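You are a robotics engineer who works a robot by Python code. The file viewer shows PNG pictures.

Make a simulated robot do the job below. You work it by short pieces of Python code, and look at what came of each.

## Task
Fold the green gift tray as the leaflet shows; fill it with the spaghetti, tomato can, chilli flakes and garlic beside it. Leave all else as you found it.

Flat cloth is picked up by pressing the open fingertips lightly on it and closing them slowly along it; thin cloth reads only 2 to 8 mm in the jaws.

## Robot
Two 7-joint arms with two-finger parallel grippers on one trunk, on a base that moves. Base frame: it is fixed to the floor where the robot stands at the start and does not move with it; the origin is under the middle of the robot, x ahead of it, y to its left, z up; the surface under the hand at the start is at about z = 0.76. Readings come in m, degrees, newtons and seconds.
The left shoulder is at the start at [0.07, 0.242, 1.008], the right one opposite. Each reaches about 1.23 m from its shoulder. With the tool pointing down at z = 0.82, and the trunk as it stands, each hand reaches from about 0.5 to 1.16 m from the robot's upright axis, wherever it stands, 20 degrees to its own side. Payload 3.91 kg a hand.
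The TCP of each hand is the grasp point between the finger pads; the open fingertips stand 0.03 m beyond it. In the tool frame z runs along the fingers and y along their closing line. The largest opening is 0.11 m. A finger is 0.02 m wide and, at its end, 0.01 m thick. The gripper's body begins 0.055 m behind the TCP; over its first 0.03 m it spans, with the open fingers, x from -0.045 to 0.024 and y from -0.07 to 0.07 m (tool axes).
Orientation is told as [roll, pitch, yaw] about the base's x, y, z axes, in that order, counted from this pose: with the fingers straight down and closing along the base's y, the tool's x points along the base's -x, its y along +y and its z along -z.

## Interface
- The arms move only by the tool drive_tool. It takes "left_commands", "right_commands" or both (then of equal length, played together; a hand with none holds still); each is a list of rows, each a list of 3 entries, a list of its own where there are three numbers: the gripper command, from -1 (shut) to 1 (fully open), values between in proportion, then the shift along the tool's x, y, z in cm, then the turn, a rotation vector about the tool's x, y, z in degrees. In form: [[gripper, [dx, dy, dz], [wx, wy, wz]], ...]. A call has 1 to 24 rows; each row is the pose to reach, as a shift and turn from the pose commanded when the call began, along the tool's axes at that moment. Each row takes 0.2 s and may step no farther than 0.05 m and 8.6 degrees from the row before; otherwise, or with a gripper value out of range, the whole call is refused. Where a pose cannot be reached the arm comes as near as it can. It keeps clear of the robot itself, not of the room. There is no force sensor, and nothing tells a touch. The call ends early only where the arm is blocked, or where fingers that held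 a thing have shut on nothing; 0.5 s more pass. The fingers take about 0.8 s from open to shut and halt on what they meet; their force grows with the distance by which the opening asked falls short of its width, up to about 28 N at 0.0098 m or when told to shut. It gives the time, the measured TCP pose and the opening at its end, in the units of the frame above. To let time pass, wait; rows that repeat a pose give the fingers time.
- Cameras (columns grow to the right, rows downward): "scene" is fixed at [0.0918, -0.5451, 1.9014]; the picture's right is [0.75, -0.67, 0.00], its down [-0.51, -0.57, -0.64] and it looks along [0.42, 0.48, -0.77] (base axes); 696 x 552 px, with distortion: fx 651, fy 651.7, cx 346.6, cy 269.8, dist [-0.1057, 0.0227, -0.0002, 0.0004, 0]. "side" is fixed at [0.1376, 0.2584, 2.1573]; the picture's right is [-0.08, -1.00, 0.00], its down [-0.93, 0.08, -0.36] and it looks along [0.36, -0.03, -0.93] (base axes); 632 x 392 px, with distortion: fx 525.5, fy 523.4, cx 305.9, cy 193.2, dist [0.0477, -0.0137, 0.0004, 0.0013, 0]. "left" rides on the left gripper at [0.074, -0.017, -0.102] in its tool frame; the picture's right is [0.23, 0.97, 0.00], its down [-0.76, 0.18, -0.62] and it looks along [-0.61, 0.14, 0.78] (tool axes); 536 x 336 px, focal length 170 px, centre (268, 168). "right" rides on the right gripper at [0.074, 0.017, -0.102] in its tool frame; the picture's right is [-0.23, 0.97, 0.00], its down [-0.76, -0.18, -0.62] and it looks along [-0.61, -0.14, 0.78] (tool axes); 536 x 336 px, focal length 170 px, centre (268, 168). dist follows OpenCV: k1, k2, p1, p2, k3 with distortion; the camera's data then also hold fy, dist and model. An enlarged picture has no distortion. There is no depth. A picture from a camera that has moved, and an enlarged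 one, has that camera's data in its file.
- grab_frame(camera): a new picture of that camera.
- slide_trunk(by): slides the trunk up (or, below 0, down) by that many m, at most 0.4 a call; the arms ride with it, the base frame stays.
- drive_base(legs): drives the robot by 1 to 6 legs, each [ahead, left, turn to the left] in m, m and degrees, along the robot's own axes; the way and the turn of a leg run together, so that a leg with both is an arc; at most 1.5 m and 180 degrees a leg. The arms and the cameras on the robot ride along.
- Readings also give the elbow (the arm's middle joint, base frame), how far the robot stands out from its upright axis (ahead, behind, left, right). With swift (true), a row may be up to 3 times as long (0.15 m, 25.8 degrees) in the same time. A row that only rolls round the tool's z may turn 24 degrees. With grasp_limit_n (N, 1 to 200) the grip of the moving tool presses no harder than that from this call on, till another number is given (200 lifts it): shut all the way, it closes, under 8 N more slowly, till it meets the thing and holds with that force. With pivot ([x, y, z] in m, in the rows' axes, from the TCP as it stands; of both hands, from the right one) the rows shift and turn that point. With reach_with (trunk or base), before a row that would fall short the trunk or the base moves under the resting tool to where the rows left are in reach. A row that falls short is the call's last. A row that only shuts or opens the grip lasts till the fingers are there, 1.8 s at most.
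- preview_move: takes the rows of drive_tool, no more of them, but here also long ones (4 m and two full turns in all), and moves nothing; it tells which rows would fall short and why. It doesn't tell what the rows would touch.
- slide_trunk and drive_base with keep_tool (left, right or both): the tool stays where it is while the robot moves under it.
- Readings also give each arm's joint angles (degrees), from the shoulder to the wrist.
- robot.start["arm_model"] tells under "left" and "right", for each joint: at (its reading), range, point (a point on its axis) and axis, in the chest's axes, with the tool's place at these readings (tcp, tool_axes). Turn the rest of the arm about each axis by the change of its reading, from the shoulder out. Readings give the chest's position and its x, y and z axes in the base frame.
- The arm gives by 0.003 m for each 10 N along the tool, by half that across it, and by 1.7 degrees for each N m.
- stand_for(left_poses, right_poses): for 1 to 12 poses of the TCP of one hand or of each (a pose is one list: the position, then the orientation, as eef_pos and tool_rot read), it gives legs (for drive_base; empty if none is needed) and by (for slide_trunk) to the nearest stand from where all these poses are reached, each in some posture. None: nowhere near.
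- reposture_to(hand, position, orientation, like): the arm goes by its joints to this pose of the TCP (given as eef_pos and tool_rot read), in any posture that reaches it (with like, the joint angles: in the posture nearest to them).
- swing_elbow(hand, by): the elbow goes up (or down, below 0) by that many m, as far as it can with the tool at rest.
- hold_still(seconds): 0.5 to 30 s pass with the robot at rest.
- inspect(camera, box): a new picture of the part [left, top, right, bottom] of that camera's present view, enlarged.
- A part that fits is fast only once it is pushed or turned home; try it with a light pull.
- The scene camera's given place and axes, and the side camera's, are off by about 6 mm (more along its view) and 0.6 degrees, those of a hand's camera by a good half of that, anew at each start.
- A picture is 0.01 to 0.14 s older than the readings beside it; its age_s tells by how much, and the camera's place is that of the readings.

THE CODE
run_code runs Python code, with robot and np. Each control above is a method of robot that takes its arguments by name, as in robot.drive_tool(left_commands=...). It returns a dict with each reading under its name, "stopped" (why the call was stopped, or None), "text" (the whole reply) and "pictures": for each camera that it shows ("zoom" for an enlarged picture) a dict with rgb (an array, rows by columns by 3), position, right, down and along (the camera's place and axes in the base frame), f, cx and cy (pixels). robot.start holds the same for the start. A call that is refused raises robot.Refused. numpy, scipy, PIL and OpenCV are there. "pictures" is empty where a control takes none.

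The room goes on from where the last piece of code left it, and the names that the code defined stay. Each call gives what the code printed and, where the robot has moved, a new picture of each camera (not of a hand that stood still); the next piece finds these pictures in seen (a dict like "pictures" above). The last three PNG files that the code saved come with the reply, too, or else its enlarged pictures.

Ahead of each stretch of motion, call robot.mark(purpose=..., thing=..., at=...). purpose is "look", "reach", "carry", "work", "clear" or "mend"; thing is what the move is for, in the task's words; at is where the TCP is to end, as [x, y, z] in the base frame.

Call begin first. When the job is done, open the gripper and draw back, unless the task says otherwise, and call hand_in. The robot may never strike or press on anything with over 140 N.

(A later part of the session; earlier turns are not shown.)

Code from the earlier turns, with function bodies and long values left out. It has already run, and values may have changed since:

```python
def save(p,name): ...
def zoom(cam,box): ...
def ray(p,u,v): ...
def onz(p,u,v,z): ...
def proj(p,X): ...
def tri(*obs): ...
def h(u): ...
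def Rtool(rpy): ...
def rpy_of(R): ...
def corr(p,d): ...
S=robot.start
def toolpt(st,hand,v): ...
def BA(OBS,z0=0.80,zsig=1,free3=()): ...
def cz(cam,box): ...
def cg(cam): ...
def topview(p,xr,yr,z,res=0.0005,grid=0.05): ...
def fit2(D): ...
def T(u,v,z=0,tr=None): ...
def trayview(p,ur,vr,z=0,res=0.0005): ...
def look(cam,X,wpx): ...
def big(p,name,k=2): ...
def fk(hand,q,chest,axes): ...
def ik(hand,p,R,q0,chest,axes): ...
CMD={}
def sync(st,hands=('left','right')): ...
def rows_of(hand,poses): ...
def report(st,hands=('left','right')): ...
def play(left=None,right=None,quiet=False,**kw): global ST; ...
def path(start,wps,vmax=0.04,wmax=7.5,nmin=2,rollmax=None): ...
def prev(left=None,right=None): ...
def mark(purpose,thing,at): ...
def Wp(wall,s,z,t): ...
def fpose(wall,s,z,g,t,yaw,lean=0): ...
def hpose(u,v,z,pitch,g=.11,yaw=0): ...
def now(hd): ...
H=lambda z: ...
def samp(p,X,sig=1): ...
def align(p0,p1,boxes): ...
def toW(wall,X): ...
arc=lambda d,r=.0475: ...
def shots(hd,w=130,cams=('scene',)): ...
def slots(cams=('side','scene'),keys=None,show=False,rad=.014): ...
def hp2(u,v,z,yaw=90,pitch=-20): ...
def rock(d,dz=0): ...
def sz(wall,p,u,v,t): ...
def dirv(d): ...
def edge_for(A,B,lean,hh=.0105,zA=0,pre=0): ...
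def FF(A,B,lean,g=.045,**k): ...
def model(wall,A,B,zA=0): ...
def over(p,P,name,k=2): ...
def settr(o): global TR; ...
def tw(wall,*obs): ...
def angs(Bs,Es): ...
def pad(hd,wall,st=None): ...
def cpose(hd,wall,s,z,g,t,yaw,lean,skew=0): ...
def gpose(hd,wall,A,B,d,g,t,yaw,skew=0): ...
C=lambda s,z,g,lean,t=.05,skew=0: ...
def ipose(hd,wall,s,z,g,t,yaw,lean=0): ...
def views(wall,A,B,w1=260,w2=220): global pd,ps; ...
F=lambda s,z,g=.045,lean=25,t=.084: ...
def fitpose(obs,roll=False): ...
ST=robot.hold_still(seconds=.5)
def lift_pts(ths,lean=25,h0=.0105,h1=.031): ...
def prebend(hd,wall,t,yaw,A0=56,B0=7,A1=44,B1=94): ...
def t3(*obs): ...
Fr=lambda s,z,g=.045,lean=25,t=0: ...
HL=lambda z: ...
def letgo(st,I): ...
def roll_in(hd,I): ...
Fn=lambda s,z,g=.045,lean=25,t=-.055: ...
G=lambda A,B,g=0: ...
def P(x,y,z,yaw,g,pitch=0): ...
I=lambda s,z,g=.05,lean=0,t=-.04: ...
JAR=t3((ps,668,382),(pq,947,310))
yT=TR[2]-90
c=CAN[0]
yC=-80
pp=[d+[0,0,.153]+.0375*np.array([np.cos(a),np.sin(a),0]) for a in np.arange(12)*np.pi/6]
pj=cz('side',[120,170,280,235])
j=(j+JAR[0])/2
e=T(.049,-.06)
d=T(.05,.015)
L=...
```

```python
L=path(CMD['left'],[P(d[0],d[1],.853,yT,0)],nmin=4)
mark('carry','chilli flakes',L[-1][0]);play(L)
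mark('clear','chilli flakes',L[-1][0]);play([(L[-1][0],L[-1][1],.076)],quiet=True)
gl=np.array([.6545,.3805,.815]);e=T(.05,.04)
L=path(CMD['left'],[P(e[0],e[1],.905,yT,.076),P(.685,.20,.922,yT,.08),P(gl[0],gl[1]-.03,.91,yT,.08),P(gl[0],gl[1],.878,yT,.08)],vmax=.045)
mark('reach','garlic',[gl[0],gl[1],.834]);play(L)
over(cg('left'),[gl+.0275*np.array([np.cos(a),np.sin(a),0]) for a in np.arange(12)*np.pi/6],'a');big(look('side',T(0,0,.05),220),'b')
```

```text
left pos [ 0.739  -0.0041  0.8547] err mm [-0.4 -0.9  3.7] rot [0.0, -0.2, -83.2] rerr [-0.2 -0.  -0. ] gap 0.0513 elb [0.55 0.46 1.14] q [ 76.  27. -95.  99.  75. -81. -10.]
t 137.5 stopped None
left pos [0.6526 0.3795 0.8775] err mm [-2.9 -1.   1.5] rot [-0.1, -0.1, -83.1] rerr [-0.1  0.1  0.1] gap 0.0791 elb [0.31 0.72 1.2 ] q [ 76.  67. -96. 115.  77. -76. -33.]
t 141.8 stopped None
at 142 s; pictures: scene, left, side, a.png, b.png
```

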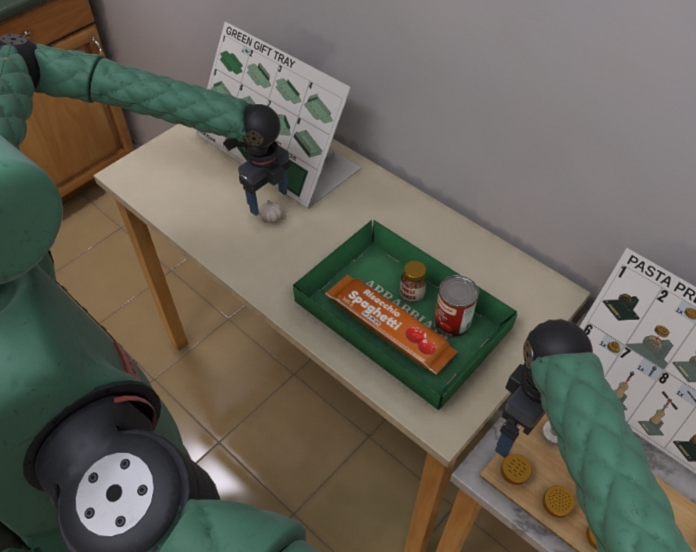

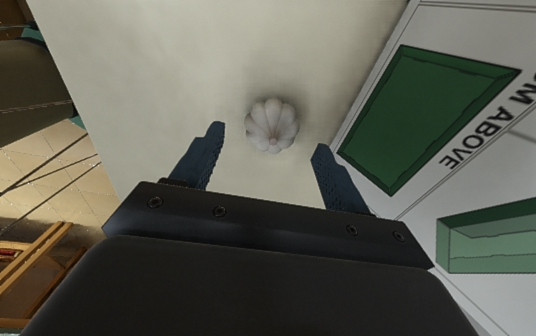

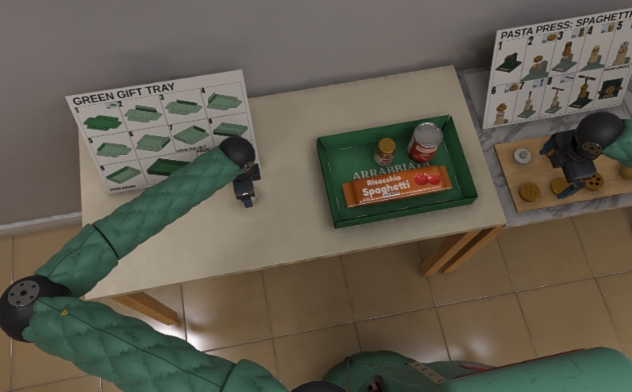

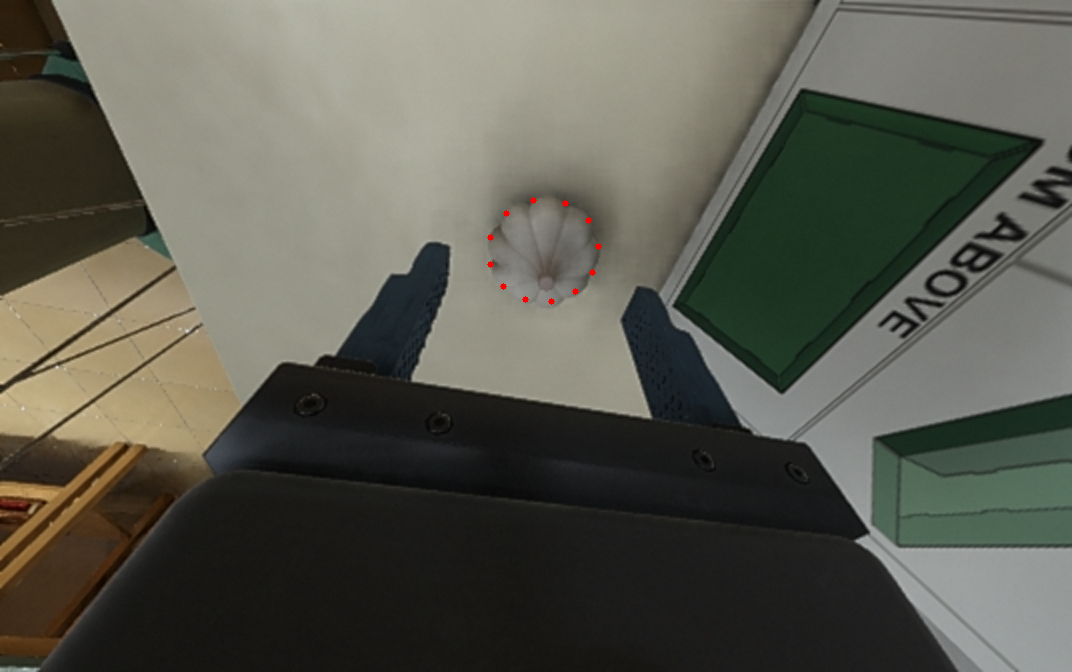

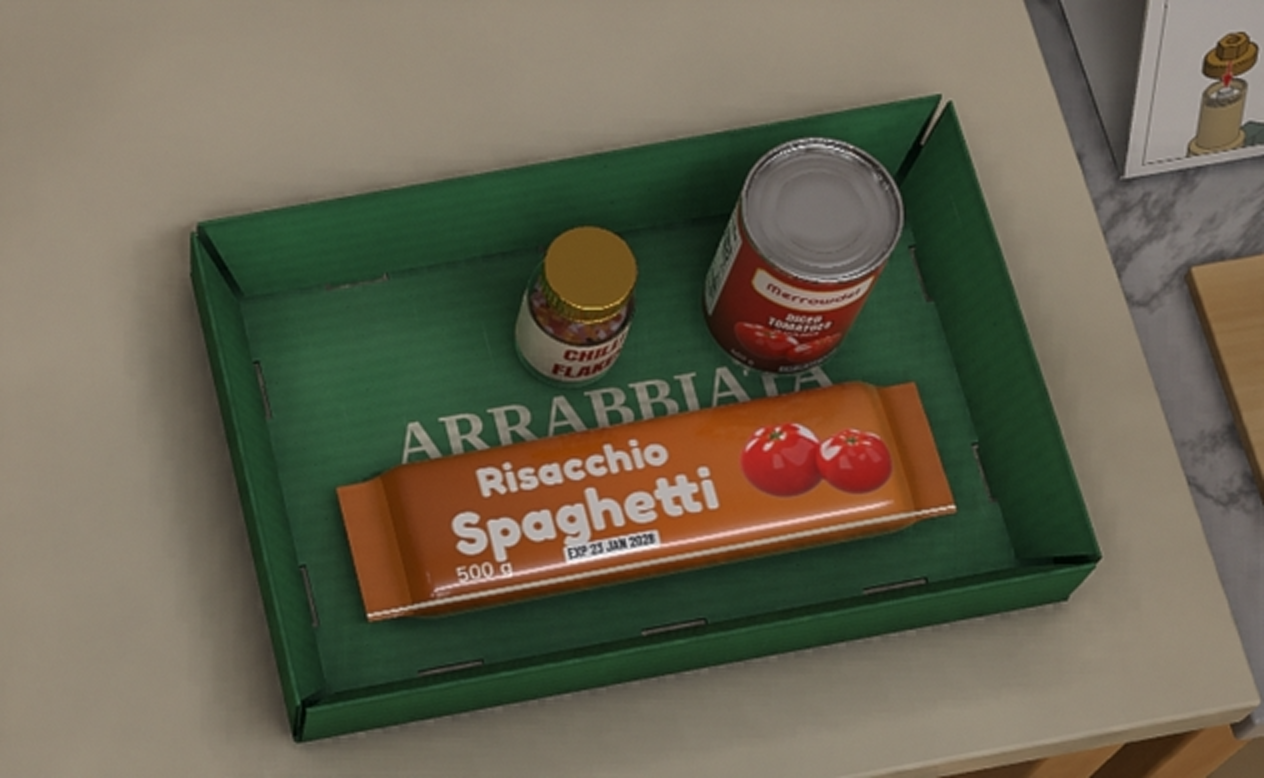

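```python
L=path(CMD['left'],[P(gl[0]+.0005,gl[1],.834,yT,.08)],nmin=4);L+=[(L[-1][0],L[-1][1],0)]
mark('reach','garlic',L[-1][0]);play(L,grasp_limit_n=8)
assert .046<ST['left_finger_gap']<.06
d=T(.05,.105)
L=path(CMD['left'],[P(gl[0],gl[1]-.01,.88,yT,0),P(.69,.23,.92,yT,0),P(d[0]-.004,d[1]+.025,.908,yT,0),P(d[0],d[1],.868,yT,0)])
mark('carry','garlic',[d[0],d[1],.836]);play(L)
big(look('scene',T(0,0,.05),300),'a');big(cg('left'),'b')
```

```text
left pos [0.656  0.3786 0.8348] err mm [ 0.  -1.9  2.8] rot [0.2, 0.0, -83.3] rerr [ 0.  -0.2 -0.1] gap 0.0548 elb [0.32 0.72 1.19] q [ 74.  66. -97. 113.  74. -72. -33.]
t 145.0 stopped None
left pos [0.7274 0.0853 0.8693] err mm [-1.3 -0.9  3.3] rot [0.2, 0.1, -83.3] rerr [ 0.1 -0.2 -0.1] gap 0.0548 elb [0.51 0.54 1.15] q [ 77.  37. -95. 105.  76. -80. -13.]
t 148.5 stopped None
at 149 s; pictures: scene, left, side, a.png, b.png
```

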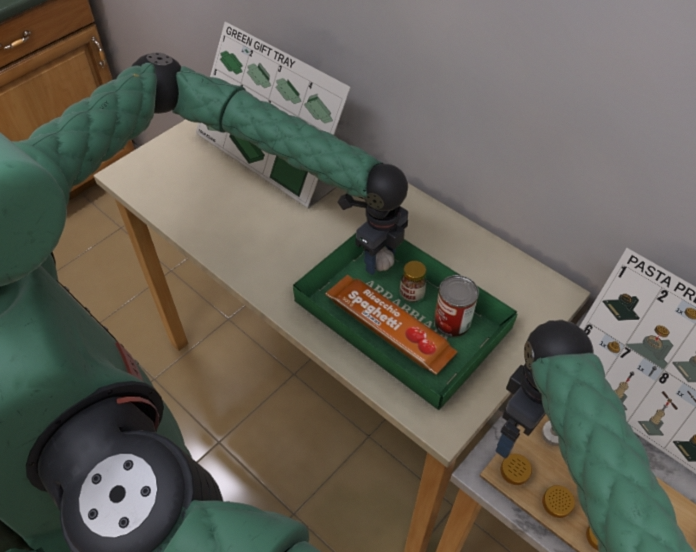

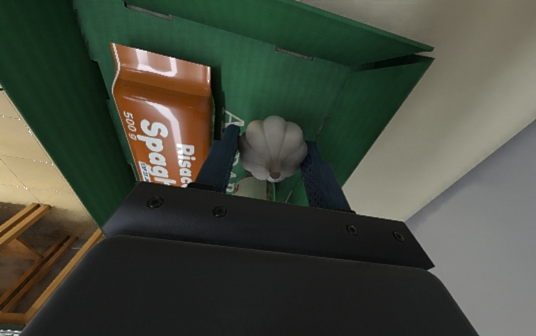

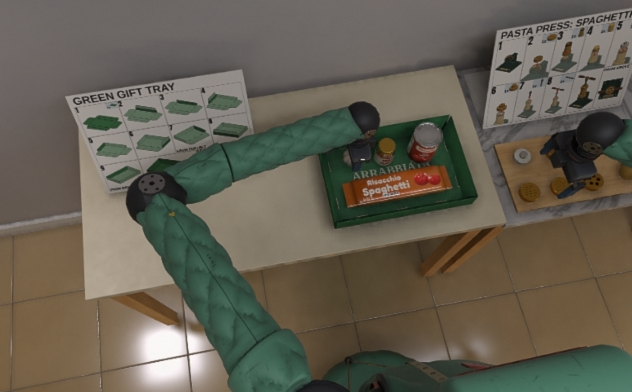

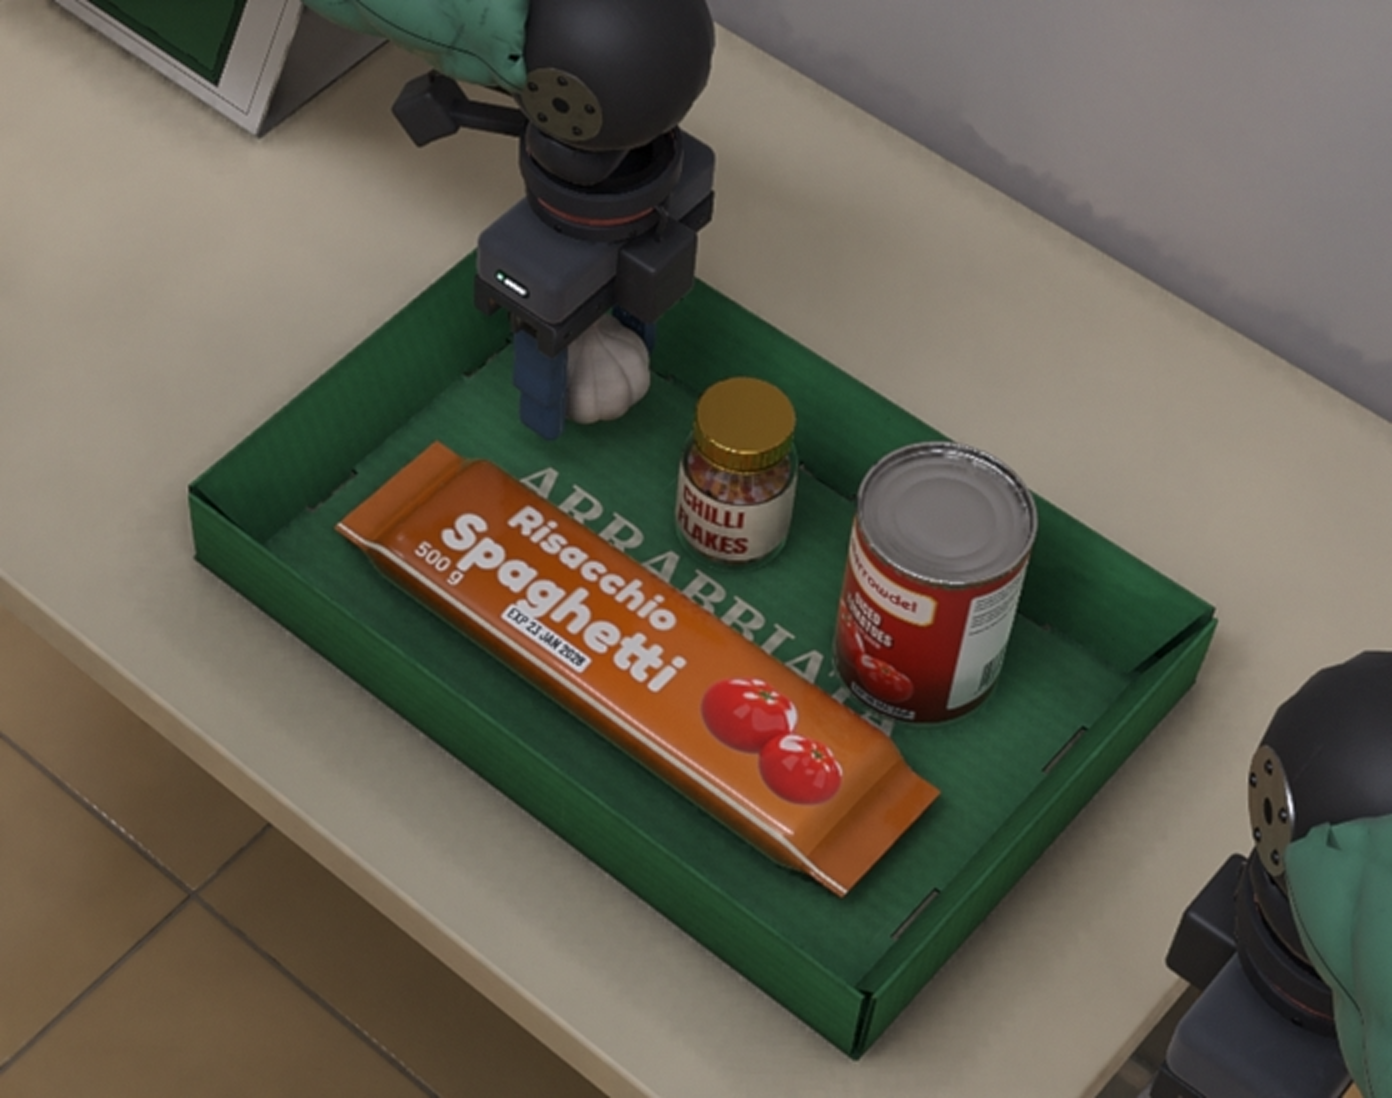

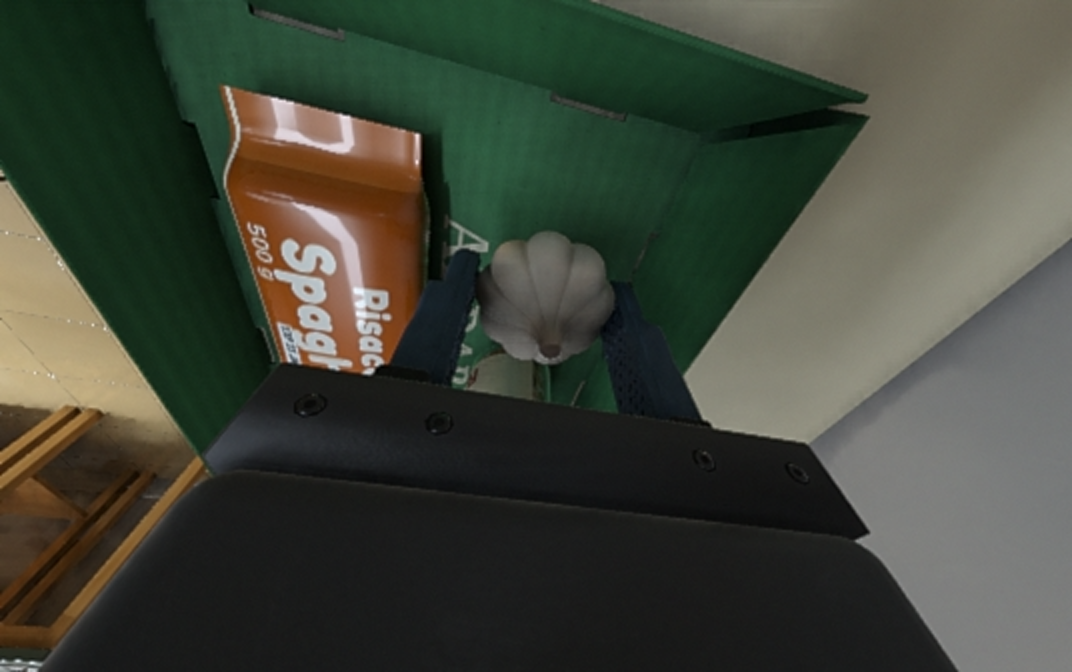

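```python
L=path(CMD['left'],[P(d[0],d[1],.8352,yT,0)],nmin=4)
mark('carry','garlic',L[-1][0]);play(L)
end=P(.62,.31,.985,yT,.11)
mark('clear','garlic',end[0]);play([(L[-1][0],L[-1][1],.074)],quiet=True)
L=path(CMD['left'],[P(d[0],d[1]+.004,.90,yT,.074),P(.69,.17,.965,yT,.095),end]);play(L)
big(look('scene',T(0,0,.05),300),'a');big(look('side',T(0,0,.05),200),'b')
n=robot.grab_frame(camera='side')['pictures']['side']['rgb']
big((n*.5+S['pictures']['side']['rgb']*.5).astype(np.uint8),'c')
```

```text
left pos [0.7287 0.0856 0.8365] err mm [-0.  -0.6  3.3] rot [0.2, 0.1, -83.3] rerr [ 0.1 -0.2 -0.1] gap 0.0547 elb [0.51 0.53 1.14] q [ 75.  36. -96. 103.  74. -78. -14.]
t 149.6 stopped None
left pos [0.6201 0.3091 0.9837] err mm [-0.9 -0.9  0.7] rot [0.2, 0.0, -83.1] rerr [ 0.  -0.2  0.1] gap 0.1077 elb [0.33 0.72 1.22] q [ 82.  65. -91. 125.  82. -85. -24.]
t 153.1 stopped None
at 153 s; pictures: scene, left, side, a.png, b.png, c.png
```

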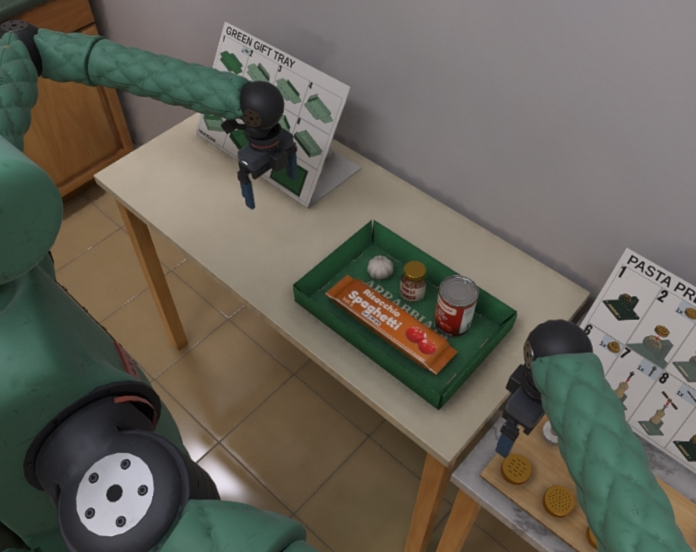

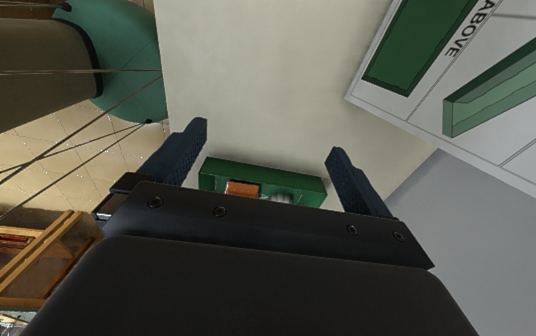

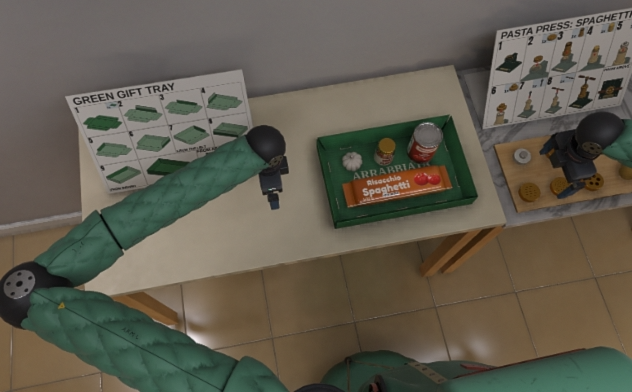

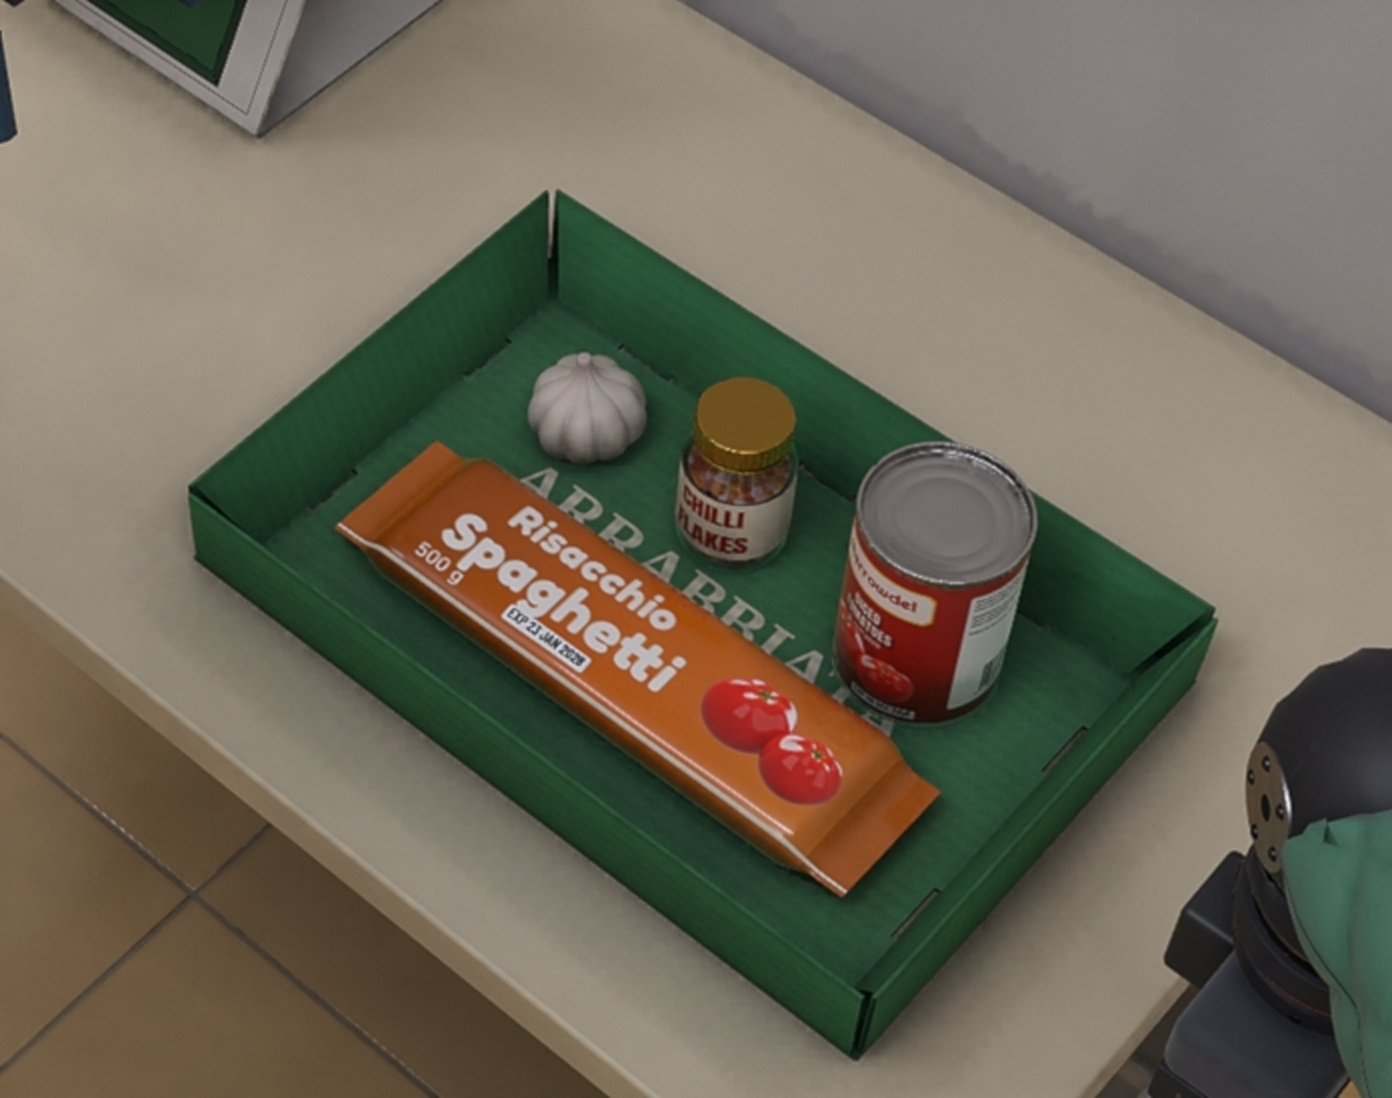

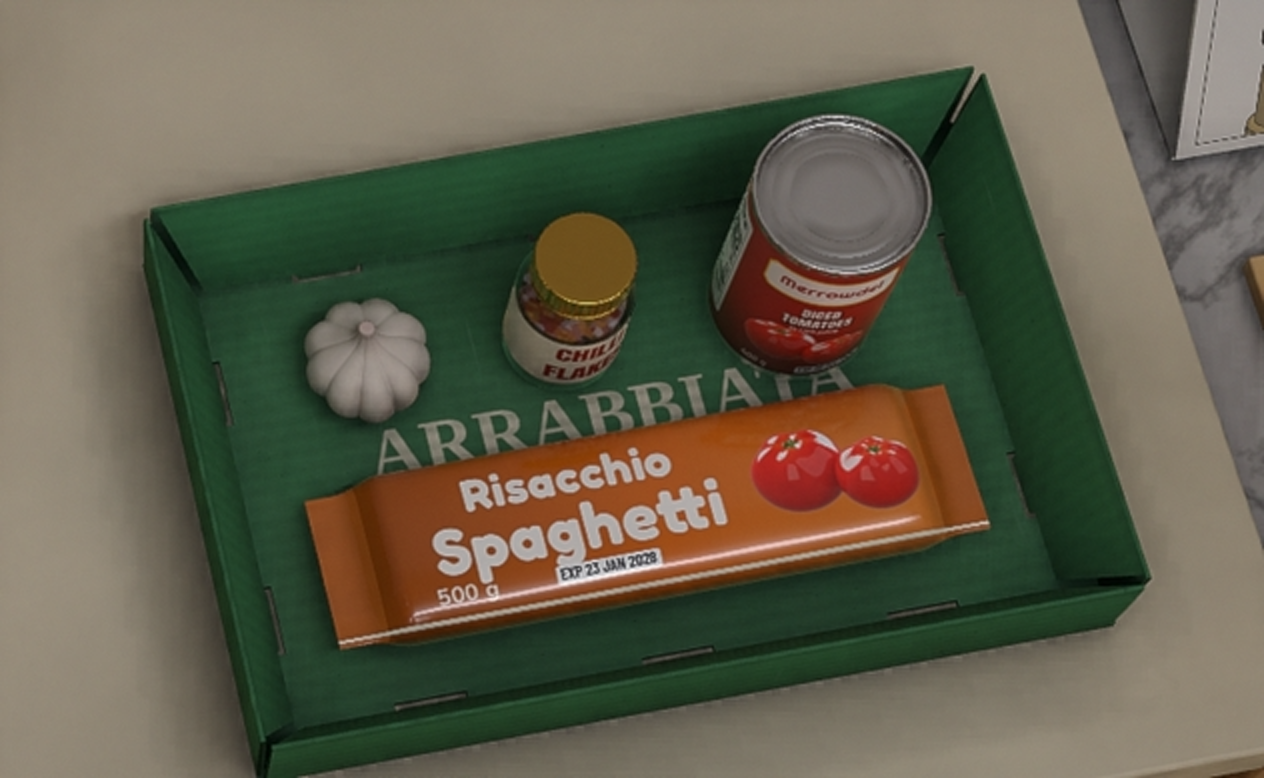

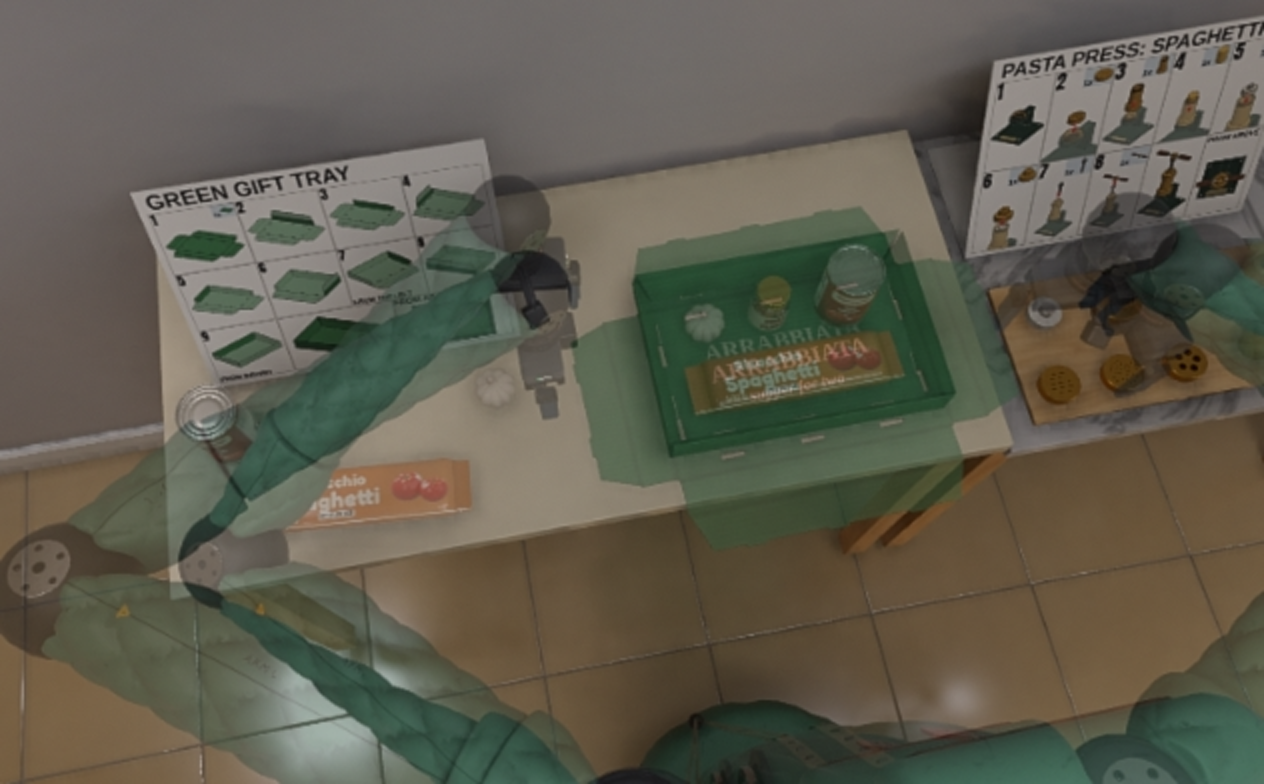

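Request:
hand_in()

```text
Handed in.
```

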